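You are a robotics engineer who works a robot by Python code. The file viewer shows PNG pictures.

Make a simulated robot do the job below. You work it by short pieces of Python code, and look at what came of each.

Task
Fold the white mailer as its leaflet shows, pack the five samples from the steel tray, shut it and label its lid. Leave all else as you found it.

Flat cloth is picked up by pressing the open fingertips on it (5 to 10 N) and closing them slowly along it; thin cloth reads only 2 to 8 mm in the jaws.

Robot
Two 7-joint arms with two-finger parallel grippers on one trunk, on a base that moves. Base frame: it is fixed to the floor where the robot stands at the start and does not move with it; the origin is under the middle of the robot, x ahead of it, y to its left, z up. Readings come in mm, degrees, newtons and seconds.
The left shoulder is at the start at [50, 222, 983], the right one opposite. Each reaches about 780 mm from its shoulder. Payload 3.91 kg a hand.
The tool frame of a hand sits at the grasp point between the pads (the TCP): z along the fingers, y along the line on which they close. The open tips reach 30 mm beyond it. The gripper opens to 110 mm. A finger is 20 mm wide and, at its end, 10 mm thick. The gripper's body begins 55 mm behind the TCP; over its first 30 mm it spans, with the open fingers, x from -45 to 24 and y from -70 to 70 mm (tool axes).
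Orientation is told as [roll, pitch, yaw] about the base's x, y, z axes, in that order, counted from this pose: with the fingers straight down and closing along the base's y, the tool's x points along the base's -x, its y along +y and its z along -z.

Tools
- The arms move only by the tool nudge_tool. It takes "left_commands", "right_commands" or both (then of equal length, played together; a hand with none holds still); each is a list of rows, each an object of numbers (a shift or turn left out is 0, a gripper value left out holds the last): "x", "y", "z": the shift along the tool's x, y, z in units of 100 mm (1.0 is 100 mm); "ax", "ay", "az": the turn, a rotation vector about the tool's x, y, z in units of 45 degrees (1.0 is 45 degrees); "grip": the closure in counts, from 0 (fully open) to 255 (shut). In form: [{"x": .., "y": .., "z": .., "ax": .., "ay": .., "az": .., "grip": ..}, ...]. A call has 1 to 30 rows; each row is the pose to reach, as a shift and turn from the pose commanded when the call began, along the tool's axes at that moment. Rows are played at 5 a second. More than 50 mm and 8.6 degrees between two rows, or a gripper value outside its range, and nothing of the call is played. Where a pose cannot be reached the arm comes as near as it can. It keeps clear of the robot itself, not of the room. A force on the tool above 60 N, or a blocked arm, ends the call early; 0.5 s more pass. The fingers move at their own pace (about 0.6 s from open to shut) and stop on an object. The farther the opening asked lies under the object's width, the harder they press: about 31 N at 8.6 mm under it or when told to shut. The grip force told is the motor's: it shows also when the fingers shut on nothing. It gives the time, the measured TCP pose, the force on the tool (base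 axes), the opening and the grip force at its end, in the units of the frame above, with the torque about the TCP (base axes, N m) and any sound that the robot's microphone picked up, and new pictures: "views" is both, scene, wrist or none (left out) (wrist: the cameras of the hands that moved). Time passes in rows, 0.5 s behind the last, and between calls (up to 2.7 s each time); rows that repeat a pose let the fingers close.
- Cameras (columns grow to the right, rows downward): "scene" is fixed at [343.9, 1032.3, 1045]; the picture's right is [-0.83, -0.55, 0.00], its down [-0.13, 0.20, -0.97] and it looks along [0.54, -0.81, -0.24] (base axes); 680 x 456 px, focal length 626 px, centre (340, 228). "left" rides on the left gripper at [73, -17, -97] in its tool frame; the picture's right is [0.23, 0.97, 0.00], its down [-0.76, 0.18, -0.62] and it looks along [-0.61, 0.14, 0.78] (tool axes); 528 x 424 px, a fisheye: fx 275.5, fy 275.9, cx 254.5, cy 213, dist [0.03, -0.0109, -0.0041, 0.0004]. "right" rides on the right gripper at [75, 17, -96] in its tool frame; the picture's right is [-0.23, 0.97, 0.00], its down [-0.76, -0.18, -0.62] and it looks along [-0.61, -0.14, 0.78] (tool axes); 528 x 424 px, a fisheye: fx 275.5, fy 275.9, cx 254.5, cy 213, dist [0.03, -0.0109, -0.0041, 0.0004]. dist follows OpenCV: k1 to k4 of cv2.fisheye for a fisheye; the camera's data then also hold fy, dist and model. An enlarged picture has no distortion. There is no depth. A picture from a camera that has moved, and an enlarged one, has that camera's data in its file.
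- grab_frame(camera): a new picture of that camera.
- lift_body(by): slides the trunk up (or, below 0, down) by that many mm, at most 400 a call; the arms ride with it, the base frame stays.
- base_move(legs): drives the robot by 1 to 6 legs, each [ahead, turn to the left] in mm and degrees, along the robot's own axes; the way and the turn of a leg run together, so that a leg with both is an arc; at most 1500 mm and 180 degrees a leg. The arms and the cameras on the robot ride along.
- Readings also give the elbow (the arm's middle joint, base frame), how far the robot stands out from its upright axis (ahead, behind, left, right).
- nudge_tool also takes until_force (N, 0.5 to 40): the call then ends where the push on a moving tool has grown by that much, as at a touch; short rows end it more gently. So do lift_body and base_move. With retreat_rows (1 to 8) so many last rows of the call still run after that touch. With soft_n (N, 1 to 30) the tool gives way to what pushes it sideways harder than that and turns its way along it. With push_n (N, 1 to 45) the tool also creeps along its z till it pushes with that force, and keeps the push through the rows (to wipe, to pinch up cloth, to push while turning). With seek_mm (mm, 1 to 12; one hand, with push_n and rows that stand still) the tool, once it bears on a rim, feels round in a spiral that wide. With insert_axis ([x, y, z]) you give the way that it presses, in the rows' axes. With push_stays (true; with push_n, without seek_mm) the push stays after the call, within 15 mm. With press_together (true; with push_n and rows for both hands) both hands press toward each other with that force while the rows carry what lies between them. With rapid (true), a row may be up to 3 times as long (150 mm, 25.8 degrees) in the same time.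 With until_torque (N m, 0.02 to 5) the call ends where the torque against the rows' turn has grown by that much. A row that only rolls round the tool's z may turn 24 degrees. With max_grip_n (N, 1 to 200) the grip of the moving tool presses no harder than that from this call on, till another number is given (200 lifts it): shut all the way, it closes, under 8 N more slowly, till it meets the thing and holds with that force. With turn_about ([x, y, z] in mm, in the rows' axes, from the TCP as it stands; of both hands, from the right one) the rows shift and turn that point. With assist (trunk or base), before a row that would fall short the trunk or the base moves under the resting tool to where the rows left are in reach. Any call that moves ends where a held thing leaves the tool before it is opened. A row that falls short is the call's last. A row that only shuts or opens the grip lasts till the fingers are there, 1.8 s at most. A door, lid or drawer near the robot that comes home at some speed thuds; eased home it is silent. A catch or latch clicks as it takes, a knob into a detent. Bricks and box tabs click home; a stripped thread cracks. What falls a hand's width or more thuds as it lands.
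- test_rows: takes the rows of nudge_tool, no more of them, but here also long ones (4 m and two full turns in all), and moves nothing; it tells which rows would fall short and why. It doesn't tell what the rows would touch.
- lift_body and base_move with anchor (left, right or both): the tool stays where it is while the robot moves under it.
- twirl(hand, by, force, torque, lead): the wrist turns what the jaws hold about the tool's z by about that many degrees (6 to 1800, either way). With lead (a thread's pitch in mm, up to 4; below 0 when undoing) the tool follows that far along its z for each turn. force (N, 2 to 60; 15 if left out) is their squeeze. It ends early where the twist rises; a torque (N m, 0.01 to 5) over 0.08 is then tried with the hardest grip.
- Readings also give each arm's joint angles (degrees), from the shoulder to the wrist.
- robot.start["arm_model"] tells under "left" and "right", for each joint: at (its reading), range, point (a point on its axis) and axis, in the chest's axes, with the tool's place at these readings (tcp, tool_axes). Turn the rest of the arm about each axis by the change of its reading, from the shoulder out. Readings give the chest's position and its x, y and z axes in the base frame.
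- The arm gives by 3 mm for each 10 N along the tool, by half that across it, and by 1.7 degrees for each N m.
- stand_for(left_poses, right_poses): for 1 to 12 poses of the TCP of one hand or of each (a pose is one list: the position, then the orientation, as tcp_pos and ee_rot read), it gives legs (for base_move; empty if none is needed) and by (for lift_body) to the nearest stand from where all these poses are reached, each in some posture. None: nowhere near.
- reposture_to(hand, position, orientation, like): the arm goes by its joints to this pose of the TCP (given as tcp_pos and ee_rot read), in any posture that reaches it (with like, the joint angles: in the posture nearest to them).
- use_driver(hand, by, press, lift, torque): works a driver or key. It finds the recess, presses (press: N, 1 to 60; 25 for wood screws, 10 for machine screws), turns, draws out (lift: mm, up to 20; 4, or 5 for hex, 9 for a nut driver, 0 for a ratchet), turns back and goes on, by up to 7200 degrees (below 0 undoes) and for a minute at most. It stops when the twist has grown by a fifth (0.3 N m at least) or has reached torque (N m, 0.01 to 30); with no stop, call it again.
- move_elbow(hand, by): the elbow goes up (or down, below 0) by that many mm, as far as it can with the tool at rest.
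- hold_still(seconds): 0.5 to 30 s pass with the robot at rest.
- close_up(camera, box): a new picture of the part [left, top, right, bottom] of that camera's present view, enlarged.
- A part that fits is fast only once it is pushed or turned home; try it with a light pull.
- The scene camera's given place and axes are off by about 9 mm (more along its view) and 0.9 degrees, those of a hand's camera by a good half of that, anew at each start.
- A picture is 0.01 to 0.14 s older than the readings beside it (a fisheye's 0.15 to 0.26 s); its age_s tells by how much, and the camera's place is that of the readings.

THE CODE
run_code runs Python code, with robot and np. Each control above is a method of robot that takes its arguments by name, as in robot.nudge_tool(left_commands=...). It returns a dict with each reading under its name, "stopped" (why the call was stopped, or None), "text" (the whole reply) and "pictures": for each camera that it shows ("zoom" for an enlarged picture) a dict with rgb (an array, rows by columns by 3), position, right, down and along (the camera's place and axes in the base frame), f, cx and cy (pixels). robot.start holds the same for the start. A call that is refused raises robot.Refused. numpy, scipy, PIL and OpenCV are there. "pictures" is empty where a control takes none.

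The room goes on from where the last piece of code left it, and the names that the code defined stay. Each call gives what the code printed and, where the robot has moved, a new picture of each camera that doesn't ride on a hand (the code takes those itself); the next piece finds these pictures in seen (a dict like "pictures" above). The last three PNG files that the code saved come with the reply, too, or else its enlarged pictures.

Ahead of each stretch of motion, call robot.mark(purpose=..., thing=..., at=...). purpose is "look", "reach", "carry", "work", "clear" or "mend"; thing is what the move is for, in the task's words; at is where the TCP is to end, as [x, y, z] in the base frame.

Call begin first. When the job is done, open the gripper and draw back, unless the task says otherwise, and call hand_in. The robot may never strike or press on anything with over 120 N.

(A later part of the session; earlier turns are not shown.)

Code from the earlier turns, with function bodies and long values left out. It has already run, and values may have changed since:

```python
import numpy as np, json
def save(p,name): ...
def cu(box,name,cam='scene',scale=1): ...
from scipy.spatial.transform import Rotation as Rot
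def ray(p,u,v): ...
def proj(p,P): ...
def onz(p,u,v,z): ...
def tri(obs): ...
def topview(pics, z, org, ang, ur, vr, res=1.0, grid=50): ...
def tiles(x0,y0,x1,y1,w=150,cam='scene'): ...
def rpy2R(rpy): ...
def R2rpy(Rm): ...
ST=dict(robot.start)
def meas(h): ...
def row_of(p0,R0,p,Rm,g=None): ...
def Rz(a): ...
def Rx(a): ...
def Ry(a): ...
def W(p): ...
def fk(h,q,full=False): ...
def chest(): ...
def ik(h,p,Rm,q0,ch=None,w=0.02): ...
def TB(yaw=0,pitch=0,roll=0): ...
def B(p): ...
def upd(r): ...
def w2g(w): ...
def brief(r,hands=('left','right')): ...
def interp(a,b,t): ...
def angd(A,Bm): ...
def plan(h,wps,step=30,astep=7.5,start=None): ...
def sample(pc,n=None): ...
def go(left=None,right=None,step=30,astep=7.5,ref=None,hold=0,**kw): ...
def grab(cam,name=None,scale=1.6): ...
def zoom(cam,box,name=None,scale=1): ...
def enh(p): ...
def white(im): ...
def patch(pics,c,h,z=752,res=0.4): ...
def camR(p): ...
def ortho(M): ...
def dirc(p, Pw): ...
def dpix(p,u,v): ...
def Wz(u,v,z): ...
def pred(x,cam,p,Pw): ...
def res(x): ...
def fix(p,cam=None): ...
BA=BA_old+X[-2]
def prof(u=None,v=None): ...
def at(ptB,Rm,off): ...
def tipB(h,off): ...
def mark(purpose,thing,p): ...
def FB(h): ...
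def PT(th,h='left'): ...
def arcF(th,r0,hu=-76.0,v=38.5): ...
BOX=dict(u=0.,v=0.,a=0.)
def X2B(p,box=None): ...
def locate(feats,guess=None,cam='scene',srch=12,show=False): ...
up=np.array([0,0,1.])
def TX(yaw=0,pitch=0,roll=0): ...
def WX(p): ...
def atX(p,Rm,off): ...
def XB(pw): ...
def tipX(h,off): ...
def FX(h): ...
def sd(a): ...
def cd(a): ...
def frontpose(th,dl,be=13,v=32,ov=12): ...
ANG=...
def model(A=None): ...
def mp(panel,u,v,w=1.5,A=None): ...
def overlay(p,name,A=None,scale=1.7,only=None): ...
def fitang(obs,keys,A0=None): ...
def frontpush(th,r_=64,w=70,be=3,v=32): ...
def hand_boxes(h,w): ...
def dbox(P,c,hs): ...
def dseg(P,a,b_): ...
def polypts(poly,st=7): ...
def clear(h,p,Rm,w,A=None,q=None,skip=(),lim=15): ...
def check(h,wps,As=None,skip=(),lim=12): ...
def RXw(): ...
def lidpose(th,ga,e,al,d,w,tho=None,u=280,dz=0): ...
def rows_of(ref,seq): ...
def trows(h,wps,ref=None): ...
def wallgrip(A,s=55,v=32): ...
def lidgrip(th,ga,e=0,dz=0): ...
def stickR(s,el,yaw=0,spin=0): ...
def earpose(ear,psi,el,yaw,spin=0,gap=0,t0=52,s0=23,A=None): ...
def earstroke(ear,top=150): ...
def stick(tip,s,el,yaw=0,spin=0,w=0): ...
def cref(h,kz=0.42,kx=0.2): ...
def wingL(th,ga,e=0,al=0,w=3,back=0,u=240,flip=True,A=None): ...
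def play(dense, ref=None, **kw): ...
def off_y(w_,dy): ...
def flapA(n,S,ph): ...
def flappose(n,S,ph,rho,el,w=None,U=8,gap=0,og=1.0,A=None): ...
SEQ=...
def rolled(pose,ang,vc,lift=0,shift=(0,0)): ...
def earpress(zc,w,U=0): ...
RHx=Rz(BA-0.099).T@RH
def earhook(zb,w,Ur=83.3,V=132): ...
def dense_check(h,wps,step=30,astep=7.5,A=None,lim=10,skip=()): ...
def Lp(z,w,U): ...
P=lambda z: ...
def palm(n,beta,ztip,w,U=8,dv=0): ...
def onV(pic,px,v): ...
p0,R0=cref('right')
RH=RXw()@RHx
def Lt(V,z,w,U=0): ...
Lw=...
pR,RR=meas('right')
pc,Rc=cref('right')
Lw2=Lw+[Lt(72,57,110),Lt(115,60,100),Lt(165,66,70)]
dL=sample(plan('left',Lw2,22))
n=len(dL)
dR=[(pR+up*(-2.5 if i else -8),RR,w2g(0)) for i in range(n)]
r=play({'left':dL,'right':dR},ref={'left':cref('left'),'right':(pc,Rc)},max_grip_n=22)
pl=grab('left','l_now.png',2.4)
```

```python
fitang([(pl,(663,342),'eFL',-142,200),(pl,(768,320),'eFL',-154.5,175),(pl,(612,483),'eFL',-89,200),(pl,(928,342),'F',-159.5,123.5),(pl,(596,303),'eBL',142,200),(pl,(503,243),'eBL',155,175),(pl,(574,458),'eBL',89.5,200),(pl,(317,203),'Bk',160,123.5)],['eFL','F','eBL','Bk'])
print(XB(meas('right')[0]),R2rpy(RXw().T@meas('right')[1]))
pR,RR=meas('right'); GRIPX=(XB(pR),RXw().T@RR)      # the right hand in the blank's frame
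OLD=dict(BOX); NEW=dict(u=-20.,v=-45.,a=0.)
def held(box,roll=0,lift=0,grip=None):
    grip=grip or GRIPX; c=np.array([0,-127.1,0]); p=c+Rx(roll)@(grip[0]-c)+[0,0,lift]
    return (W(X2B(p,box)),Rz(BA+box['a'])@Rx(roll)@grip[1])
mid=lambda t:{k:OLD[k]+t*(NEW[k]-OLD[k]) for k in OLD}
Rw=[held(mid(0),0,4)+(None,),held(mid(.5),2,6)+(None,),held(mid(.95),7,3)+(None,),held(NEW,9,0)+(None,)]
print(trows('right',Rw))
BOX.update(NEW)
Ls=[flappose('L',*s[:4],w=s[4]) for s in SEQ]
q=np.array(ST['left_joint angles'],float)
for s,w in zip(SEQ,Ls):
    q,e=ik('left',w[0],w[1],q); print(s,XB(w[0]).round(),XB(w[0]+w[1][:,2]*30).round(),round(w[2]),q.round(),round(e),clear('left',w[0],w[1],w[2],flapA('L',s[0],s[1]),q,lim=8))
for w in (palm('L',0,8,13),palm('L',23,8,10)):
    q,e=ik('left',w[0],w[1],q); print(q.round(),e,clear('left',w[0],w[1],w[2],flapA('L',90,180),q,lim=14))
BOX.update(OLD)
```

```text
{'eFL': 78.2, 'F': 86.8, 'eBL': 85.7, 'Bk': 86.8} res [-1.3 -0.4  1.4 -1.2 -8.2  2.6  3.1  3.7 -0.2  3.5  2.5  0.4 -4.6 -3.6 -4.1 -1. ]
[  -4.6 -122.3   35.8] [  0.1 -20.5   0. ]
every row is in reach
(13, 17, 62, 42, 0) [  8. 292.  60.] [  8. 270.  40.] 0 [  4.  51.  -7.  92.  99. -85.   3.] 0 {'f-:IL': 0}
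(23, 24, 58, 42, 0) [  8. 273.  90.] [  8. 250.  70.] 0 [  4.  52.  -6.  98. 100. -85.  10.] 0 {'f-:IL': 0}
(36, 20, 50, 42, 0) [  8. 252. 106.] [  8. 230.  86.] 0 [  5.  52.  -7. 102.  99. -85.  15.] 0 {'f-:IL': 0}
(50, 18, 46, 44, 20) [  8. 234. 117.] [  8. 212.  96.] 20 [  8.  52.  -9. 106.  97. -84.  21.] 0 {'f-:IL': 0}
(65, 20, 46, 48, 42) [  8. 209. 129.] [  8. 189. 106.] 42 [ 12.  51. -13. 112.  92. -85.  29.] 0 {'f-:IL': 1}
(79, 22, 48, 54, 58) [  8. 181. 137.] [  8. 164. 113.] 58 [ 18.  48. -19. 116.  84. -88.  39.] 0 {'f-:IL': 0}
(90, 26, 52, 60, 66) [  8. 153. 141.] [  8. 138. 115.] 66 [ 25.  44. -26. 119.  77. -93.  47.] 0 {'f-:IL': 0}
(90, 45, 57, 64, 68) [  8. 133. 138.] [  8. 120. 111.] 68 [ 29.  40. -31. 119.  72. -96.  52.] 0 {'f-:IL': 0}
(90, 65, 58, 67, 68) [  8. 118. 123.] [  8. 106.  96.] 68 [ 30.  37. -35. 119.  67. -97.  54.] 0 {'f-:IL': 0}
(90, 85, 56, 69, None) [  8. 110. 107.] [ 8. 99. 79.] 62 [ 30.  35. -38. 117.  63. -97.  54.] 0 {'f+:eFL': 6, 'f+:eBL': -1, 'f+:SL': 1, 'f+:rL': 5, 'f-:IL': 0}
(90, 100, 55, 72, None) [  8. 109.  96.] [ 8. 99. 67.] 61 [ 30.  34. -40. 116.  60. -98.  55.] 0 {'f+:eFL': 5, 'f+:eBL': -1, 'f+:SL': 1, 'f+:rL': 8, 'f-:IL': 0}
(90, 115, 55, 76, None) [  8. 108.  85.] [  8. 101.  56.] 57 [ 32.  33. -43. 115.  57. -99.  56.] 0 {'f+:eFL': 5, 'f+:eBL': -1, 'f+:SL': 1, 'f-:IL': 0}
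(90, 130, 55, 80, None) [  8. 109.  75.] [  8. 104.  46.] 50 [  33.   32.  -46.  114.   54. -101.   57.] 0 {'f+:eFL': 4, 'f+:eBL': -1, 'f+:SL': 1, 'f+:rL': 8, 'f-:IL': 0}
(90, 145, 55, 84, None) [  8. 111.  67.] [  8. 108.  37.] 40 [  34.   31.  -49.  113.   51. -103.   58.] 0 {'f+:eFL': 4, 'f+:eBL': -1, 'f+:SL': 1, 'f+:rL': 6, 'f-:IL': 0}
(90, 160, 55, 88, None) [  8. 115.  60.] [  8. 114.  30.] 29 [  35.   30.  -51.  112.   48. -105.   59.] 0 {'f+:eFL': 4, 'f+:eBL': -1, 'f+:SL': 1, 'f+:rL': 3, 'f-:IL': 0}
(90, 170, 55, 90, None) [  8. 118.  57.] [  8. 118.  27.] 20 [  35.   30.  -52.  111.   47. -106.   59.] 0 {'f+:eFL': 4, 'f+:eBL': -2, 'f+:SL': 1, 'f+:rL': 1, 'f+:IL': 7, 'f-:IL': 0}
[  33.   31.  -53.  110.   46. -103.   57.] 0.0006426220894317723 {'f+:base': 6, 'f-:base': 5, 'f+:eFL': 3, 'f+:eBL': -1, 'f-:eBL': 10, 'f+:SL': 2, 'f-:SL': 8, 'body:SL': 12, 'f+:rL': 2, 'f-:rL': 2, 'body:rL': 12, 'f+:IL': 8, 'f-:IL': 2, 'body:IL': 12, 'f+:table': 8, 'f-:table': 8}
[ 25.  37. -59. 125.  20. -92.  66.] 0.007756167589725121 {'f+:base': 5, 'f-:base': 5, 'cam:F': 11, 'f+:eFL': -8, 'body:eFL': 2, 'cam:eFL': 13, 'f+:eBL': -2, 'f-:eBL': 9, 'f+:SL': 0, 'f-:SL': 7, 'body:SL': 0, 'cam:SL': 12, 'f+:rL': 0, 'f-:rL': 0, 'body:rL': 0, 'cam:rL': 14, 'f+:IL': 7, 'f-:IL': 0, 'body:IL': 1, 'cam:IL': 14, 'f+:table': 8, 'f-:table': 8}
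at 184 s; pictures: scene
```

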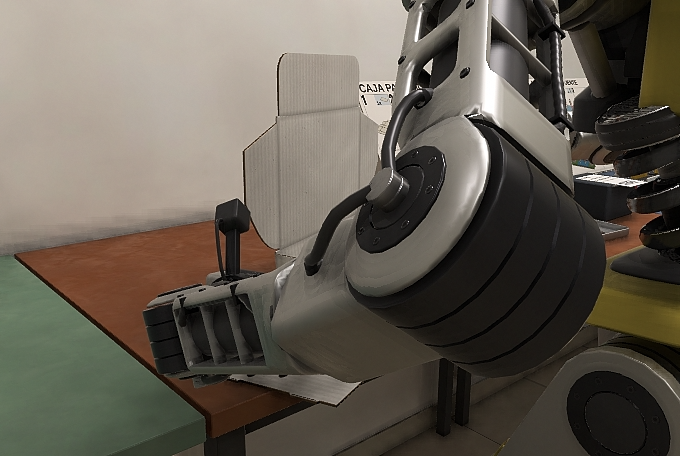

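```python
def tipB(u,v,z,Rm,w): return (W([u,v,z])-Rm[:,2]*30,Rm,w)
RS=Rz(BA)@stickR(1,42)
pL,RL=meas('left')
def slerp(Ra,Rb,t): return Ra@Rot.from_rotvec(Rot.from_matrix(Ra.T@Rb).as_rotvec()*t).as_matrix()
print(angd(RL,RS))
N=18; dL=[];dR=[];states=[]
from scipy.interpolate import PchipInterpolator as PC
tt=np.linspace(0,1,N+1)[1:]
tipP=PC([0,.2,.5,.78,1],[[-140,161,66],[-140,190,100],[-85,255,110],[-22,286,75],[-12,280,22]])
for t in tt:
    tb=float(PC([0,.1,.75,1],[0,0,1,1])(t)); roll=float(PC([0,.45,.95,1],[0,1,9,9])(t)); lift=float(PC([0,.12,.6,.85,1],[0,4,4,0,-.5])(t))
    b=mid(tb); states.append((b,roll,lift))
    dR.append(held(b,roll,lift)+(w2g(0),))
    Rm=slerp(RL,RS,float(PC([0,.1,.9,1],[0,.04,.97,1])(t))); x=tipP(t); p,Rm,_=tipB(*x,Rm,0); dL.append((p,Rm,w2g(70*max(0,1-t*3))))
q=np.array(ST['left_joint angles'],float); qr=np.array(ST['right_joint angles'],float); prev=RL
for (b,roll,lift),(p,Rm,g),(p2,R2,_) in zip(states,dL,dR):
    BOX.update(b); q,e=ik('left',p,Rm,q); qr,e2=ik('right',p2,R2,qr)
    print(B(p).round(),round(angd(prev,Rm),1),q.round(),qr.round(),clear('left',p,Rm,110*(1-g/255),dict(roll=roll,lift=lift+127.1*np.sin(np.radians(roll))),q,lim=20)); prev=Rm
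BOX.update(OLD)
```

```text
105.99226230066508
[-151.  195.   83.] 2.1 [-48.  40.  17. 112. 133. -64.  69.] [  42.   31.  -77.  120. -149.   86. -122.] {}
[-151.  203.   94.] 2.8 [-49.  41.  20. 113. 134. -66.  68.] [  42.   32.  -77.  120. -149.   86. -122.] {}
[-150.  212.  102.] 4.2 [-49.  42.  22. 112. 134. -68.  66.] [  42.   32.  -77.  120. -149.   86. -122.] {}
[-148.  222.  107.] 5.6 [-48.  44.  23. 111. 133. -72.  63.] [  41.   32.  -76.  120. -149.   86. -121.] {}
[-141.  234.  110.] 6.7 [-45.  46.  24. 109. 133. -75.  59.] [  41.   33.  -76.  121. -150.   86. -119.] {}
[-130.  248.  113.] 7.6 [-41.  49.  24. 106. 132. -78.  55.] [  40.   34.  -75.  121. -150.   87. -118.] {}
[-116.  261.  116.] 8.3 [-36.  51.  22. 102. 131. -82.  50.] [  40.   35.  -74.  122. -150.   87. -116.] {}
[-101.  274.  119.] 8.7 [-31.  54.  20.  99. 130. -85.  44.] [  39.   36.  -74.  122. -151.   87. -114.] {}
[-87. 283. 121.] 8.9 [-25.  56.  17.  96. 127. -88.  38.] [  38.   37.  -73.  123. -151.   87. -112.] {}
[-73. 291. 120.] 8.8 [-19.  58.  14.  93. 125. -90.  32.] [  38.   38.  -72.  123. -151.   87. -110.] {}
[-57. 298. 116.] 8.5 [-12.  58.   9.  90. 121. -92.  25.] [  37.   40.  -71.  123. -151.   86. -108.] {}
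[-42. 305. 110.] 8.0 [ -5.  58.   5.  87. 117. -93.  18.] [  36.   41.  -70.  124. -151.   85. -107.] {}
[-29. 309. 102.] 7.3 [ -0.  57.   2.  84. 113. -94.  12.] [  35.   42.  -69.  124. -150.   83. -106.] {}
[-22. 310.  93.] 6.3 [  2.  57.  -0.  83. 109. -94.   7.] [  35.   43.  -69.  124. -150.   82. -106.] {}
[-18. 309.  84.] 5.0 [  3.  56.  -2.  83. 107. -93.   2.] [  34.   43.  -68.  124. -150.   80. -107.] {}
[-15. 308.  72.] 3.6 [  4.  55.  -3.  82. 104. -92.  -2.] [  34.   44.  -68.  124. -149.   79. -107.] {}
[-13. 306.  58.] 2.2 [  5.  54.  -4.  81. 102. -91.  -5.] [  34.   44.  -68.  124. -149.   79. -107.] {}
[-12. 302.  42.] 1.5 [  5.  52.  -6.  80. 101. -90.  -7.] [  34.   44.  -68.  124. -149.   79. -107.] {'f+:table': 15}
at 184 s; pictures: none, as the robot has not moved
```

```python
N=20; dL=[];dR=[]
for t in np.linspace(0,1,N+1)[1:]:
    tb=float(PC([0,.1,.75,1],[0,0,1,1])(t)); roll=float(PC([0,.45,.95,1],[0,1,9,9])(t)); lift=float(PC([0,.12,.6,.85,1],[0,4,4,0,-.5])(t))
    dR.append(held(mid(tb),roll,lift)+(w2g(0),))
    Rm=slerp(RL,RS,float(PC([0,.1,.9,1],[0,.04,.97,1])(t))); p,Rm,_=tipB(*tipP(t),Rm,0); dL.append((p,Rm,w2g(70*max(0,1-t*3))))
mark('carry','mailer: set it square on the table and tip it to reach the left flap',dR[-1][0])
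r=play({'left':dL,'right':dR},ref={'right':cref('right')})
BOX.update(NEW)
def tipA(roll,**k): return dict(roll=roll,lift=127.1*np.sin(np.radians(roll)),**k)
z1=zoom('scene',[170,190,480,360],'z1.png',2); overlay(z1,'ov.png',A=tipA(9),scale=2)
pl=grab('left',None); overlay(pl,'ovl.png',A=tipA(9))
```

```text
t=188.9 stopped=None
 left B=[-10.4 301.7  42.4] rpy=[-47.9  -0.2  -0. ] F=[ 0.6 -0.   0.4] M=[-0.01  0.02  0.  ] w=0.0 gf=24.3 q=[  5.  52.  -6.  80. 101. -89.  -7.]
 right B=[ -26.4 -174.    37.4] rpy=[  9.6 -20.3  -3.1] F=[ 0.3 -0.1  3.9] M=[-0.15  0.42  0.  ] w=9.3 gf=19.9 q=[  35.   45.  -69.  125. -149.   78. -106.]
 # left joints allow a turn about the tool's z of: [160.0, -180.0]
 # right joints allow a turn about the tool's z of: [310.0, -120.0]
 # stops so far: 1
at 189 s; pictures: scene, z1.png, ov.png, ovl.png
```

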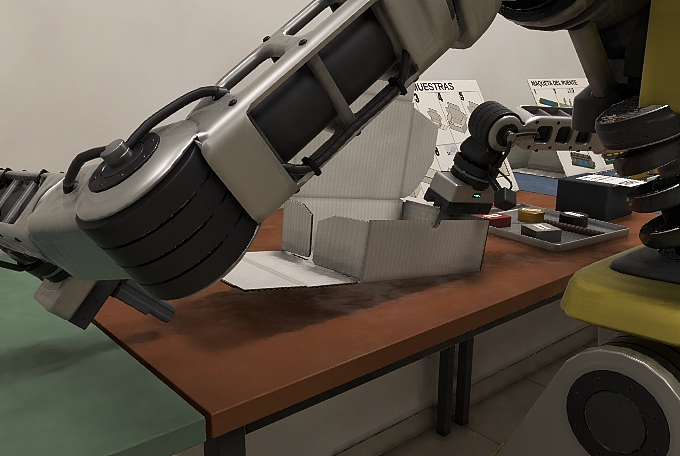

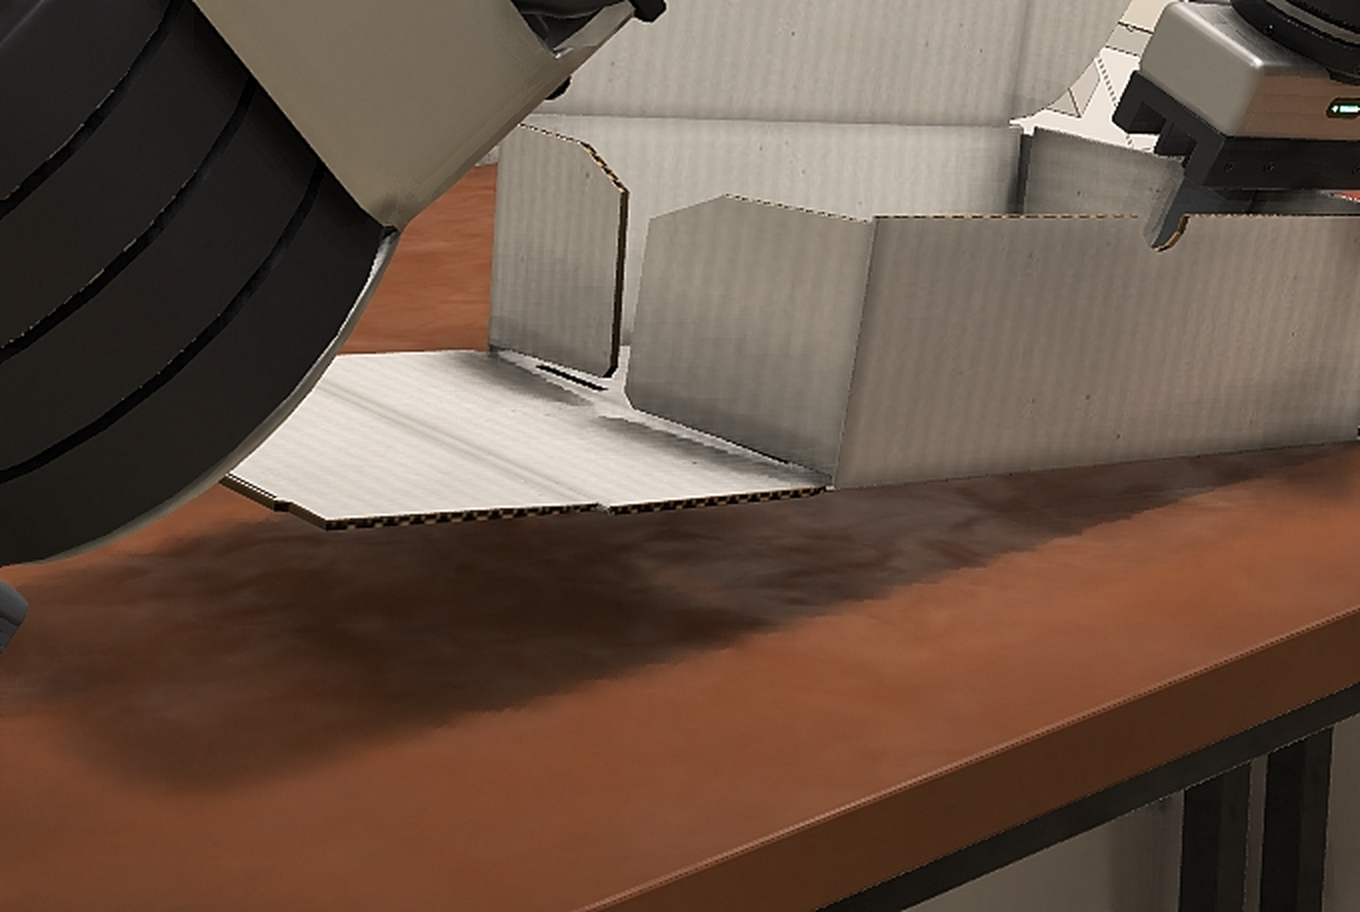

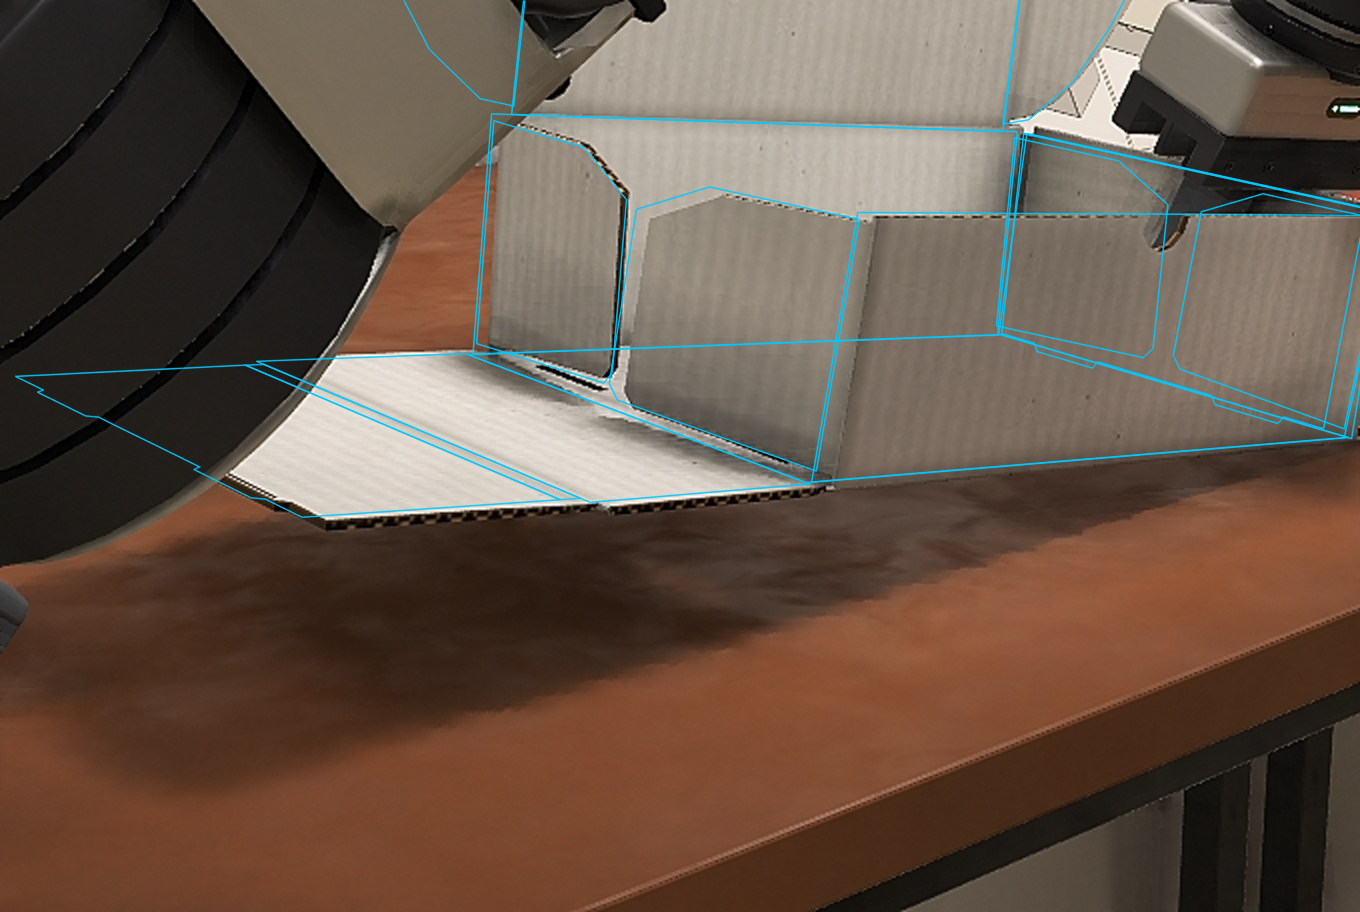

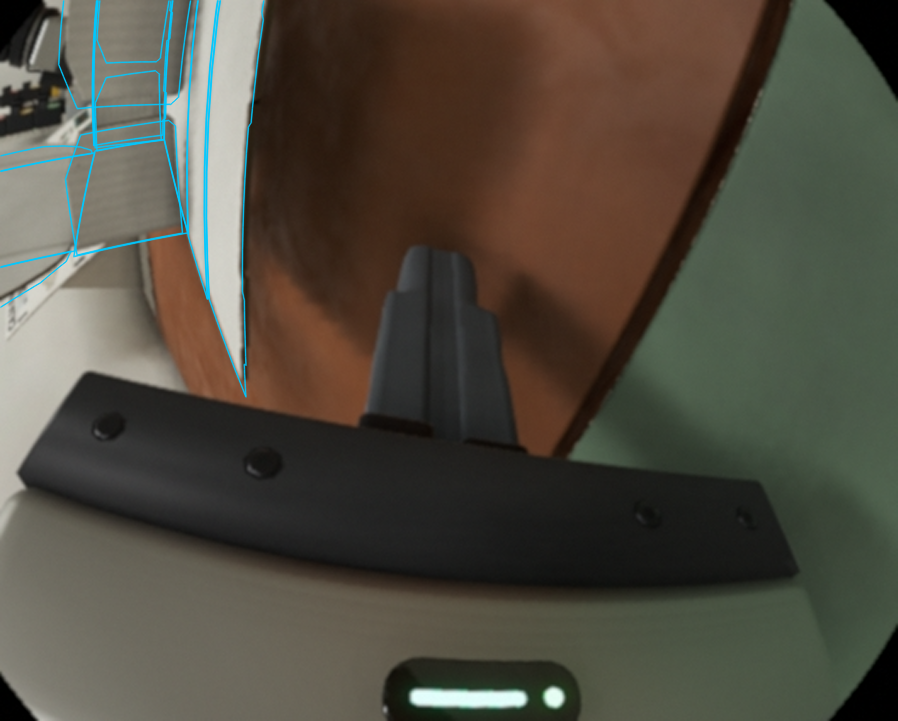

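```python
def tipXp(u,v,z,Rm,w): return (WX([u,v,z])-Rm[:,2]*30,Rm,w)
RS=RXw()@stickR(1,42)
tipsL=[(308,22),(290,23),(274,25),(265,27),(264,29),(265,32),(266,35),(267,38),(268,40)]
rolls=[9,9,9,9,7.5,5.2,3,1,0]; lifts=[-.5]*6+[-1,-2,-3.5]
dL=[tipXp(8,v,z,RS,0)[:2]+(w2g(0),) for v,z in tipsL]; dR=[held(NEW,a,l)+(w2g(0),) for a,l in zip(rolls,lifts)]
mark('reach','mailer: left side flap, from below',dL[-1][0])
r=play({'left':dL,'right':dR},ref={'right':cref('right')})
z1=zoom('scene',[200,180,510,350],'z1.png',2)
A=flapA('L',13,17); overlay(z1,'ov.png',A=A,scale=2)
pl=grab('left',None); overlay(pl,'ovl.png',A=A)
```

```text
t=191.0 stopped=None
 left B=[-12.4 244.   59.5] rpy=[-48.2   0.   -0.3] F=[ 0.5  0.4 -0.6] M=[ 0.01  0.02 -0.01] w=0.0 gf=24.1 q=[  4.  51.  -7.  91.  99. -86.   3.]
 right B=[ -24.5 -168.4   37.4] rpy=[  0.8 -19.8  -0. ] F=[-2.4 -2.8 11.1] M=[0.14 0.35 0.26] w=9.3 gf=19.9 q=[  37.   38.  -71.  122. -152.   90. -107.]
 # left joints allow a turn about the tool's z of: [170.0, -170.0]
 # right joints allow a turn about the tool's z of: [290.0, -120.0]
 # stops so far: 1
at 191 s; pictures: scene, z1.png, ov.png, ovl.png
```

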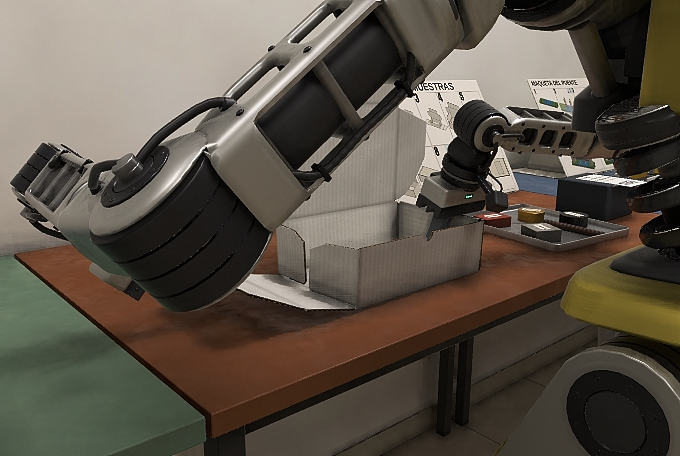

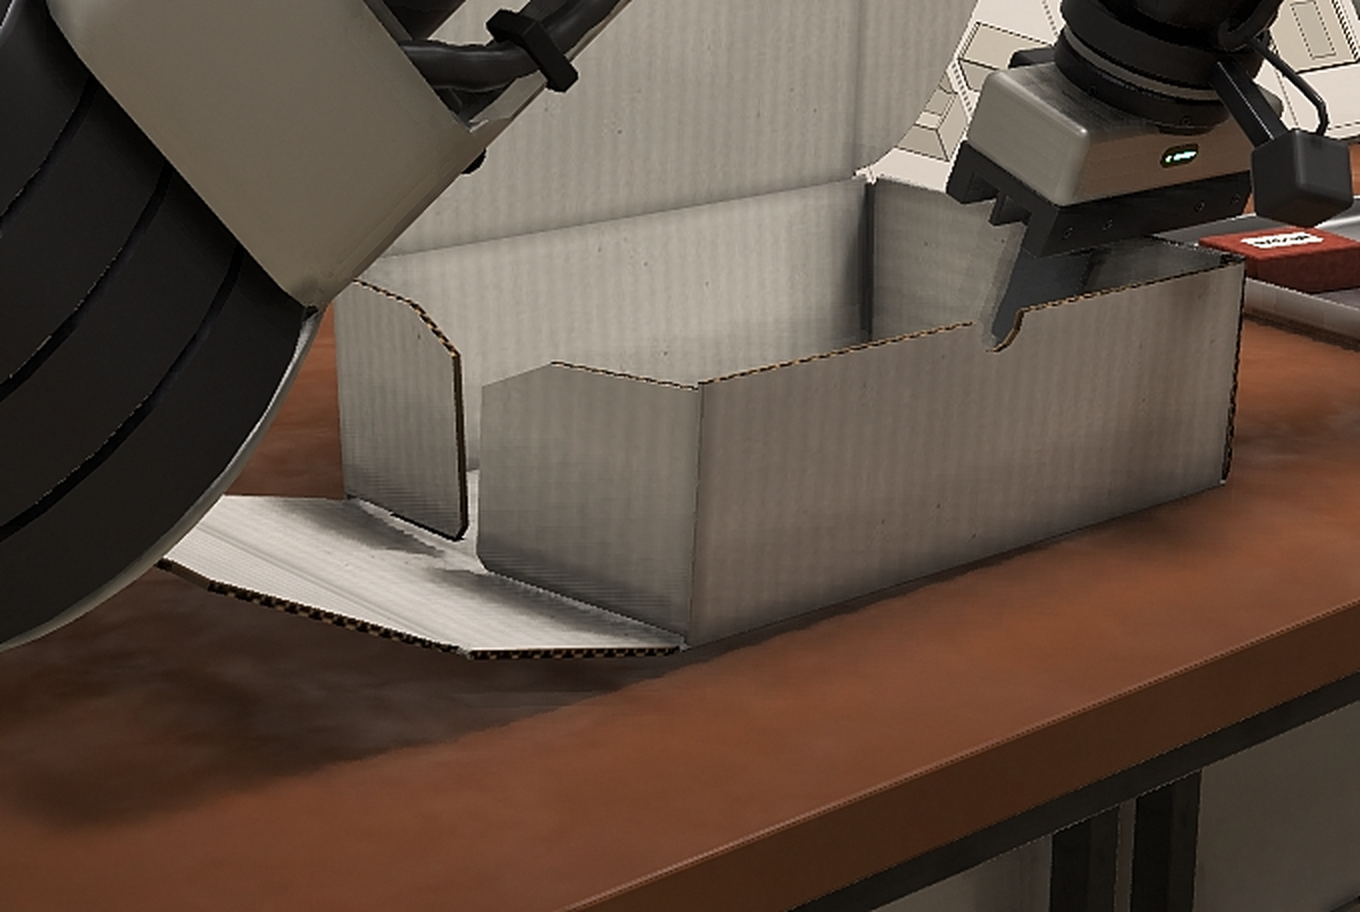

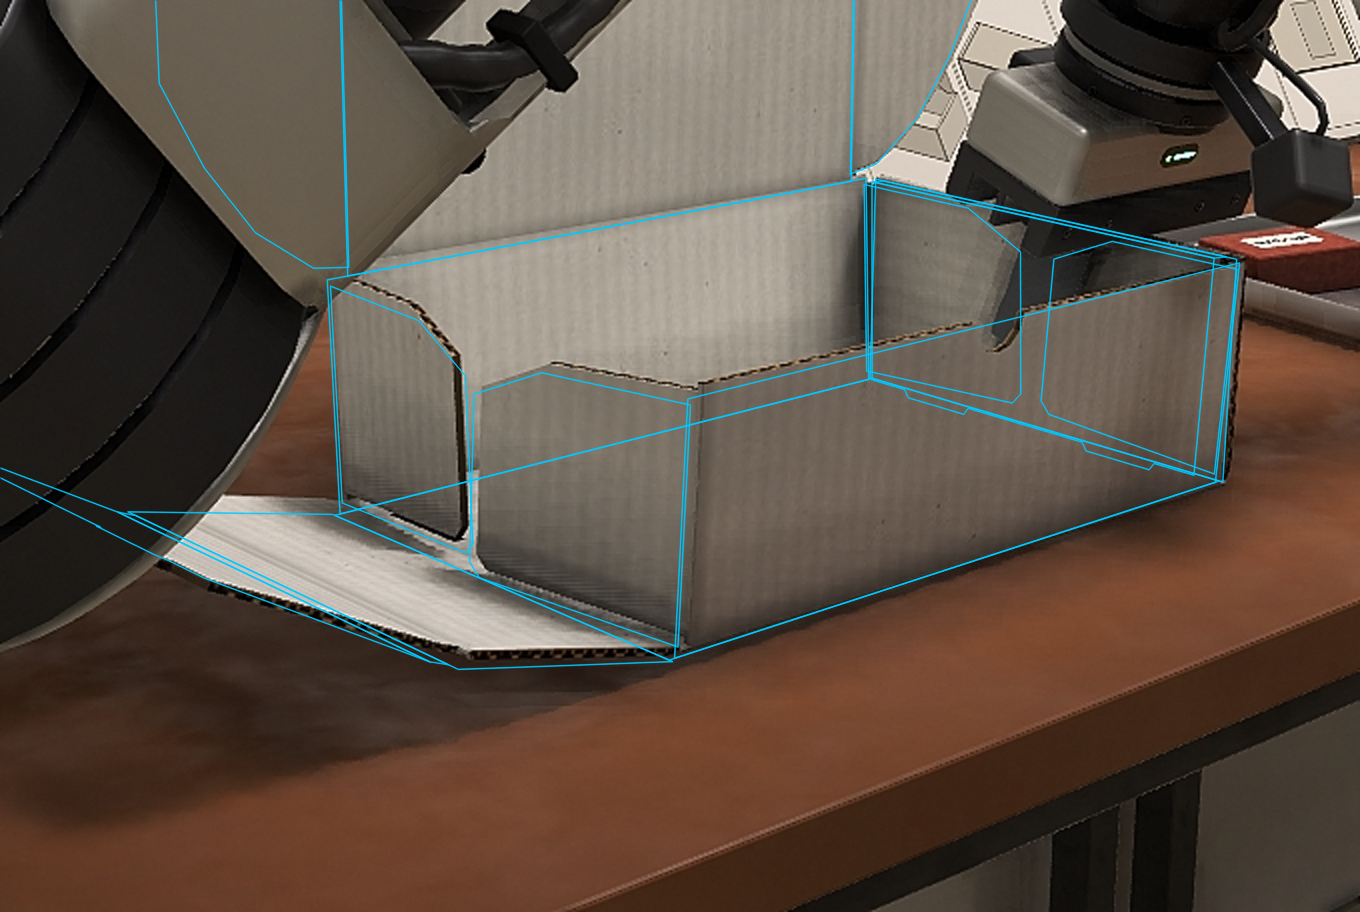

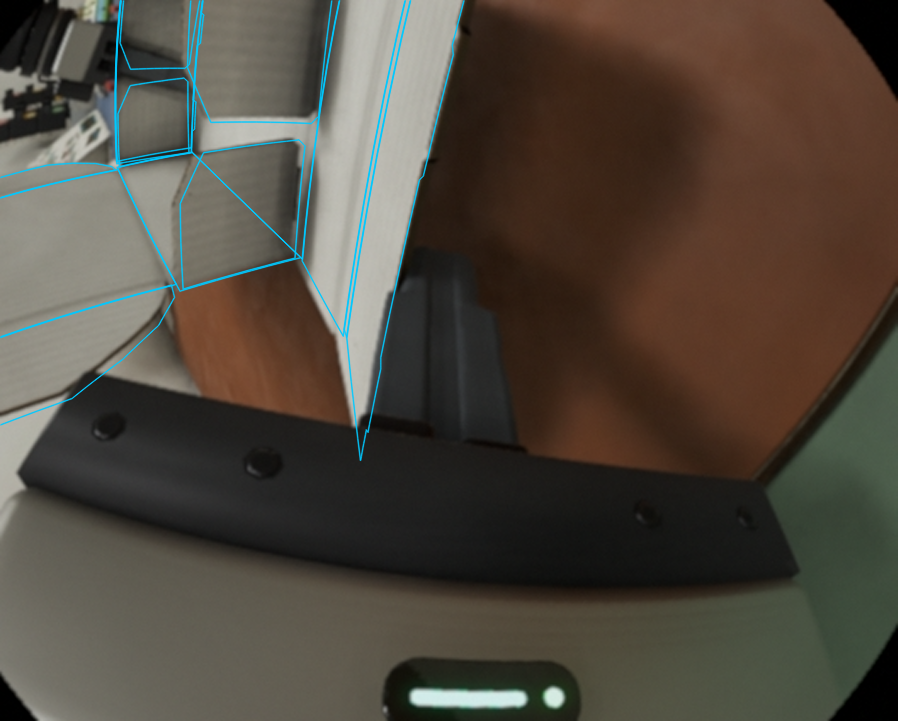

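```python
BOX.update(u=-20.3,v=-46.3,a=0)
Ls=[flappose('L',*s[:4],w=s[4]) for s in SEQ]
mark('work','mailer: raise the left side wall',Ls[3][0])
r=go(left=[w+(12,) for w in Ls[1:4]],right=[held(NEW,-1,-4)+(None,)],ref={'right':held(NEW,0,-3.5)})
z1=zoom('scene',[200,180,510,350],None,2)
A=flapA('L',50,18); overlay(z1,'ov.png',A=A,scale=2)
pl=grab('left',None); overlay(pl,'ovl.png',A=A)
```

```text
t=192.9 stopped=None
 left B=[-12.5 189.6 117.9] rpy=[-46.1   0.2  -0. ] F=[-0.4  0.9 -0.1] M=[0.03 0.03 0.  ] w=20.2 gf=0.1 q=[  8.  52.  -9. 106.  97. -85.  21.]
 right B=[ -24.9 -167.6   36.2] rpy=[ -0.3 -19.8   0.5] F=[-0.5 -0.5 12.1] M=[0.04 0.77 0.01] w=9.3 gf=20.3 q=[  37.   38.  -72.  122. -152.   91. -107.]
 # left joints allow a turn about the tool's z of: [190.0, -150.0]
 # right joints allow a turn about the tool's z of: [290.0, -120.0]
 # stops so far: 1
at 193 s; pictures: scene, ov.png, ovl.png
```

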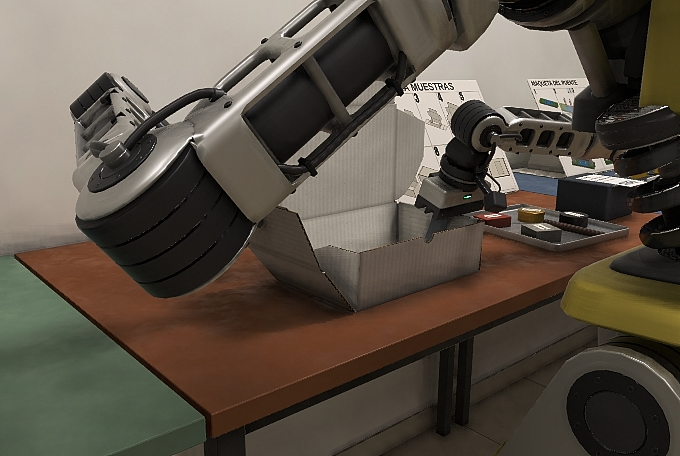

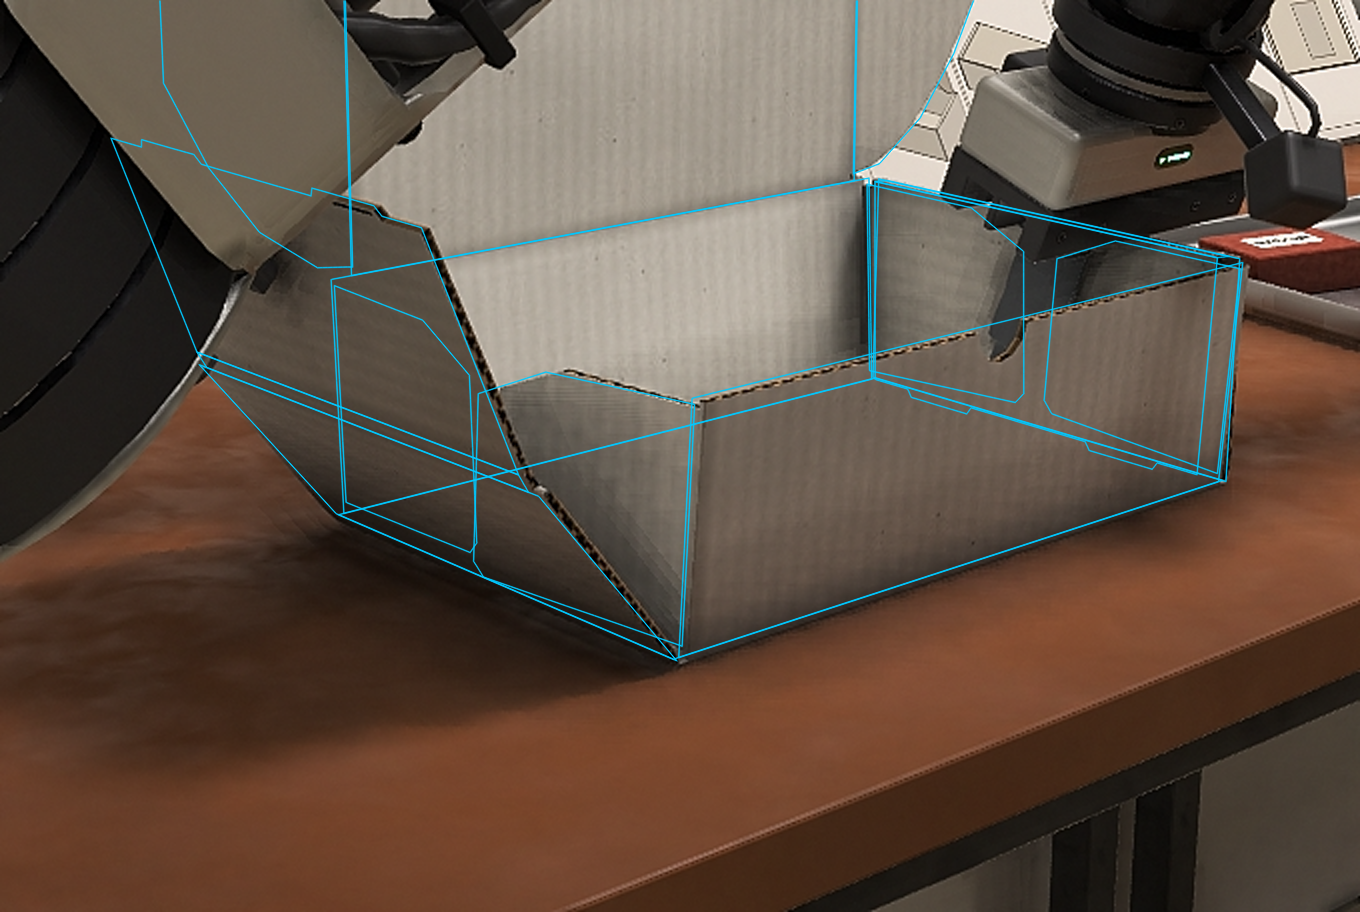

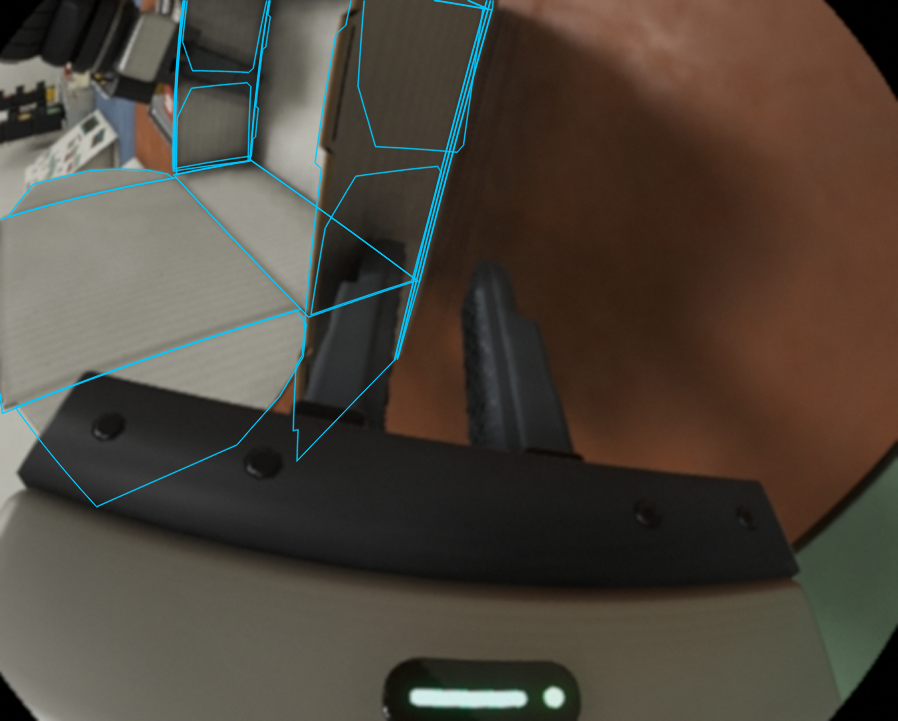

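```python
BOX.update(u=-20.6,v=-46.3,a=0.4)
Ls=[flappose('L',*s[:4],w=s[4]) for s in SEQ]
mark('work','mailer: raise the left side wall and roll it over',Ls[9][0])
r=go(left=[w+(11,) for w in Ls[4:10]],astep=5)
z1=zoom('scene',[200,180,510,350],None,2)
A=flapA('L',90,85); overlay(z1,'ov.png',A=A,scale=2)
pl=grab('left',None); overlay(pl,'ovl.png',A=A)
```

```text
t=196.3 stopped=None
 left B=[-12.   62.4 107.5] rpy=[-21.   -0.1   0.7] F=[ 0.2 -0.4  2.7] M=[-0.05  0.04 -0.01] w=62.7 gf=1.3 q=[ 31.  36. -39. 117.  63. -96.  56.]
 # left joints allow a turn about the tool's z of: [230.0, -130.0]
 # stops so far: 1
at 196 s; pictures: scene, ov.png, ovl.png
```

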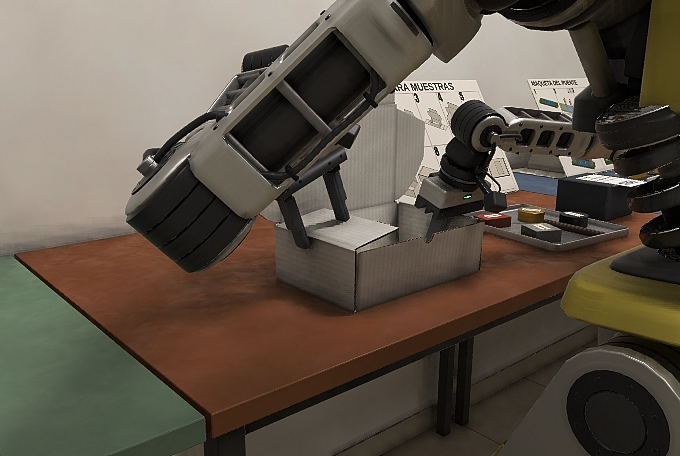

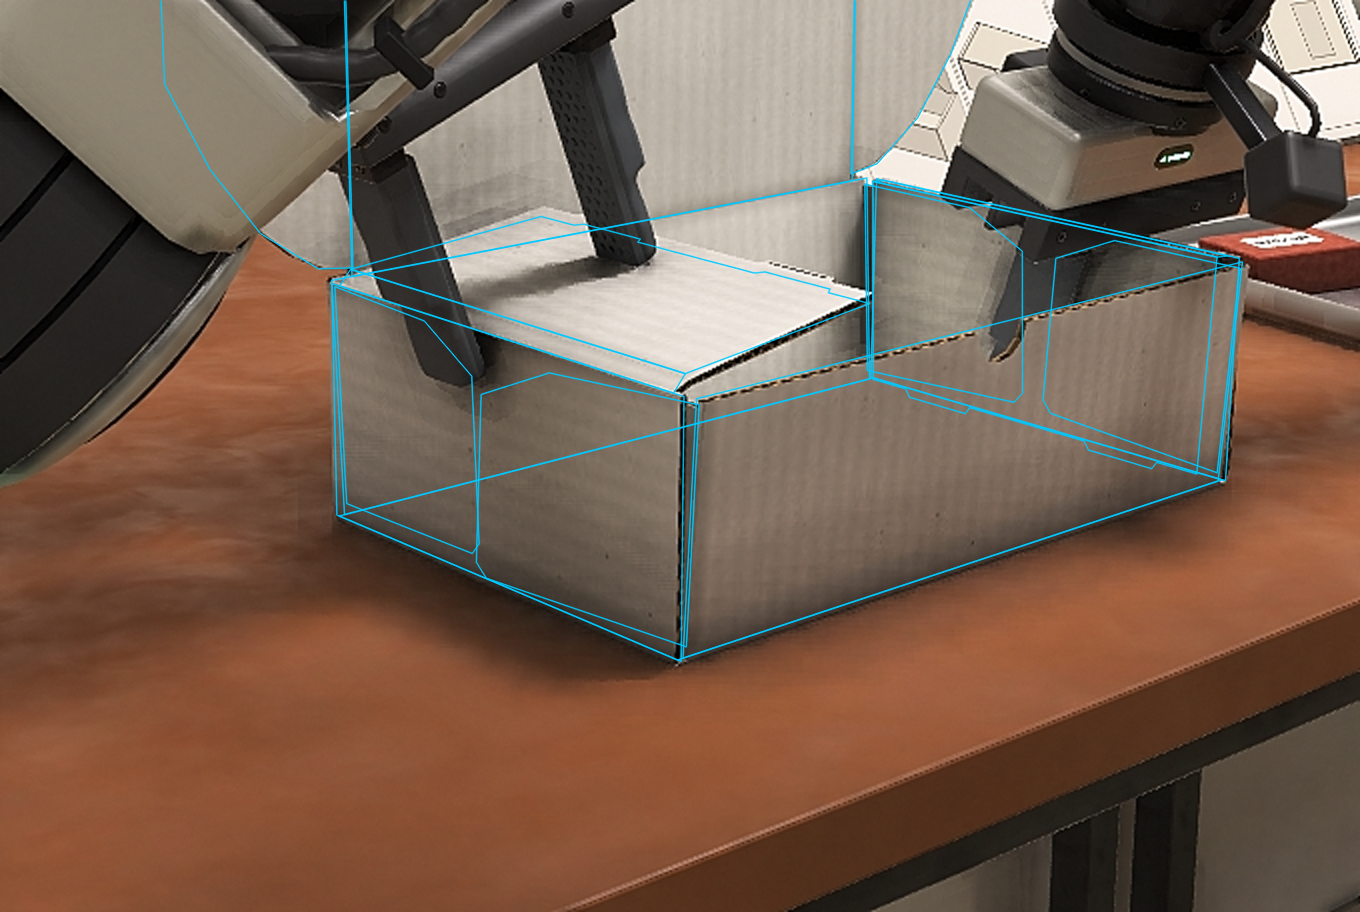

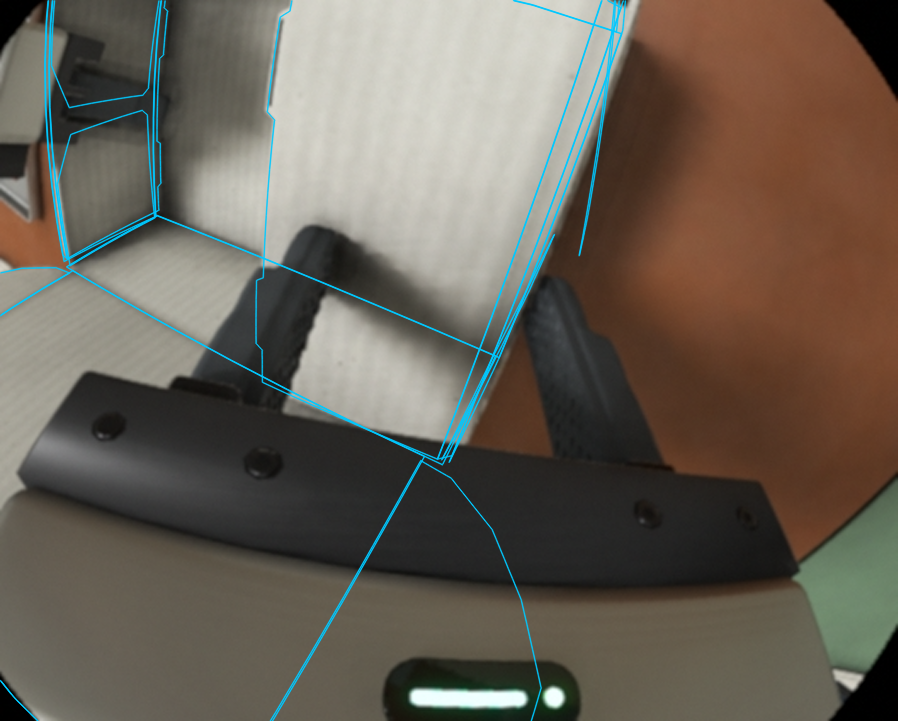

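```python
def lean(w,beta):
    t=w[0]+w[1][:,2]*30; Rr=RXw()@Ry(-beta)@RXw().T
    return (t+Rr@(w[0]-t),Rr@w[1],w[2])
Lw=[Ls[10],Ls[11],Ls[12],lean(Ls[13],3),lean(Ls[14],10),lean(Ls[15],17),palm('L',23,13,13.5,dv=0.3)]
check('left',Lw[3:],[flapA('L',90,a) for a in (145,160,170,177)],lim=14,skip=('eFL','eBL','SL','rL','IL'))
mark('work','mailer: roll the left inner wall over the ears',Lw[-1][0])
r=go(left=[w+(8,) for w in Lw],astep=5,until_force=20)
pl=grab('left',None); overlay(pl,'ovl.png',A=flapA('L',90,177))
pr=grab('right','r_now.png')
```

```text
0 [  6. 111.  67.] [  33.   33.  -50.  115.   49. -101.   60.] err 0 {}
1 [  3. 115.  60.] [  32.   34.  -54.  120.   39. -100.   62.] err 0 {}
2 [ -1. 118.  56.] [ 30.  35. -58. 123.  30. -98.  65.] err 0 {}
3 [ -4. 123.  45.] [ 27.  38. -60. 125.  21. -93.  67.] err 0 {'f+:base': 11, 'f-:base': 10, 'f+:table': 13, 'f-:table': 13}
t=199.6 stopped=stopped in row 10 (left hand): the force on the tool changed by as much as was asked; the commanded pose now lies on the row's line, as far along as the tool got
 left B=[-21.1  70.5  60.6] rpy=[ -1.  -19.1   0.7] F=[-0.2  3.3  2.6] M=[-0.39 -0.02  0.01] w=23.3 gf=17.3 q=[ 29.  36. -58. 125.  28. -97.  66.]
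 # left joints allow a turn about the tool's z of: [290.0, -150.0]
 # stops so far: 1
 # stopped in row 10 (left hand): the force on the tool changed by as much as was asked; the commanded pose now lies on the row's line, as far along as the tool got
at 200 s; pictures: scene, ovl.png, r_now.png
```

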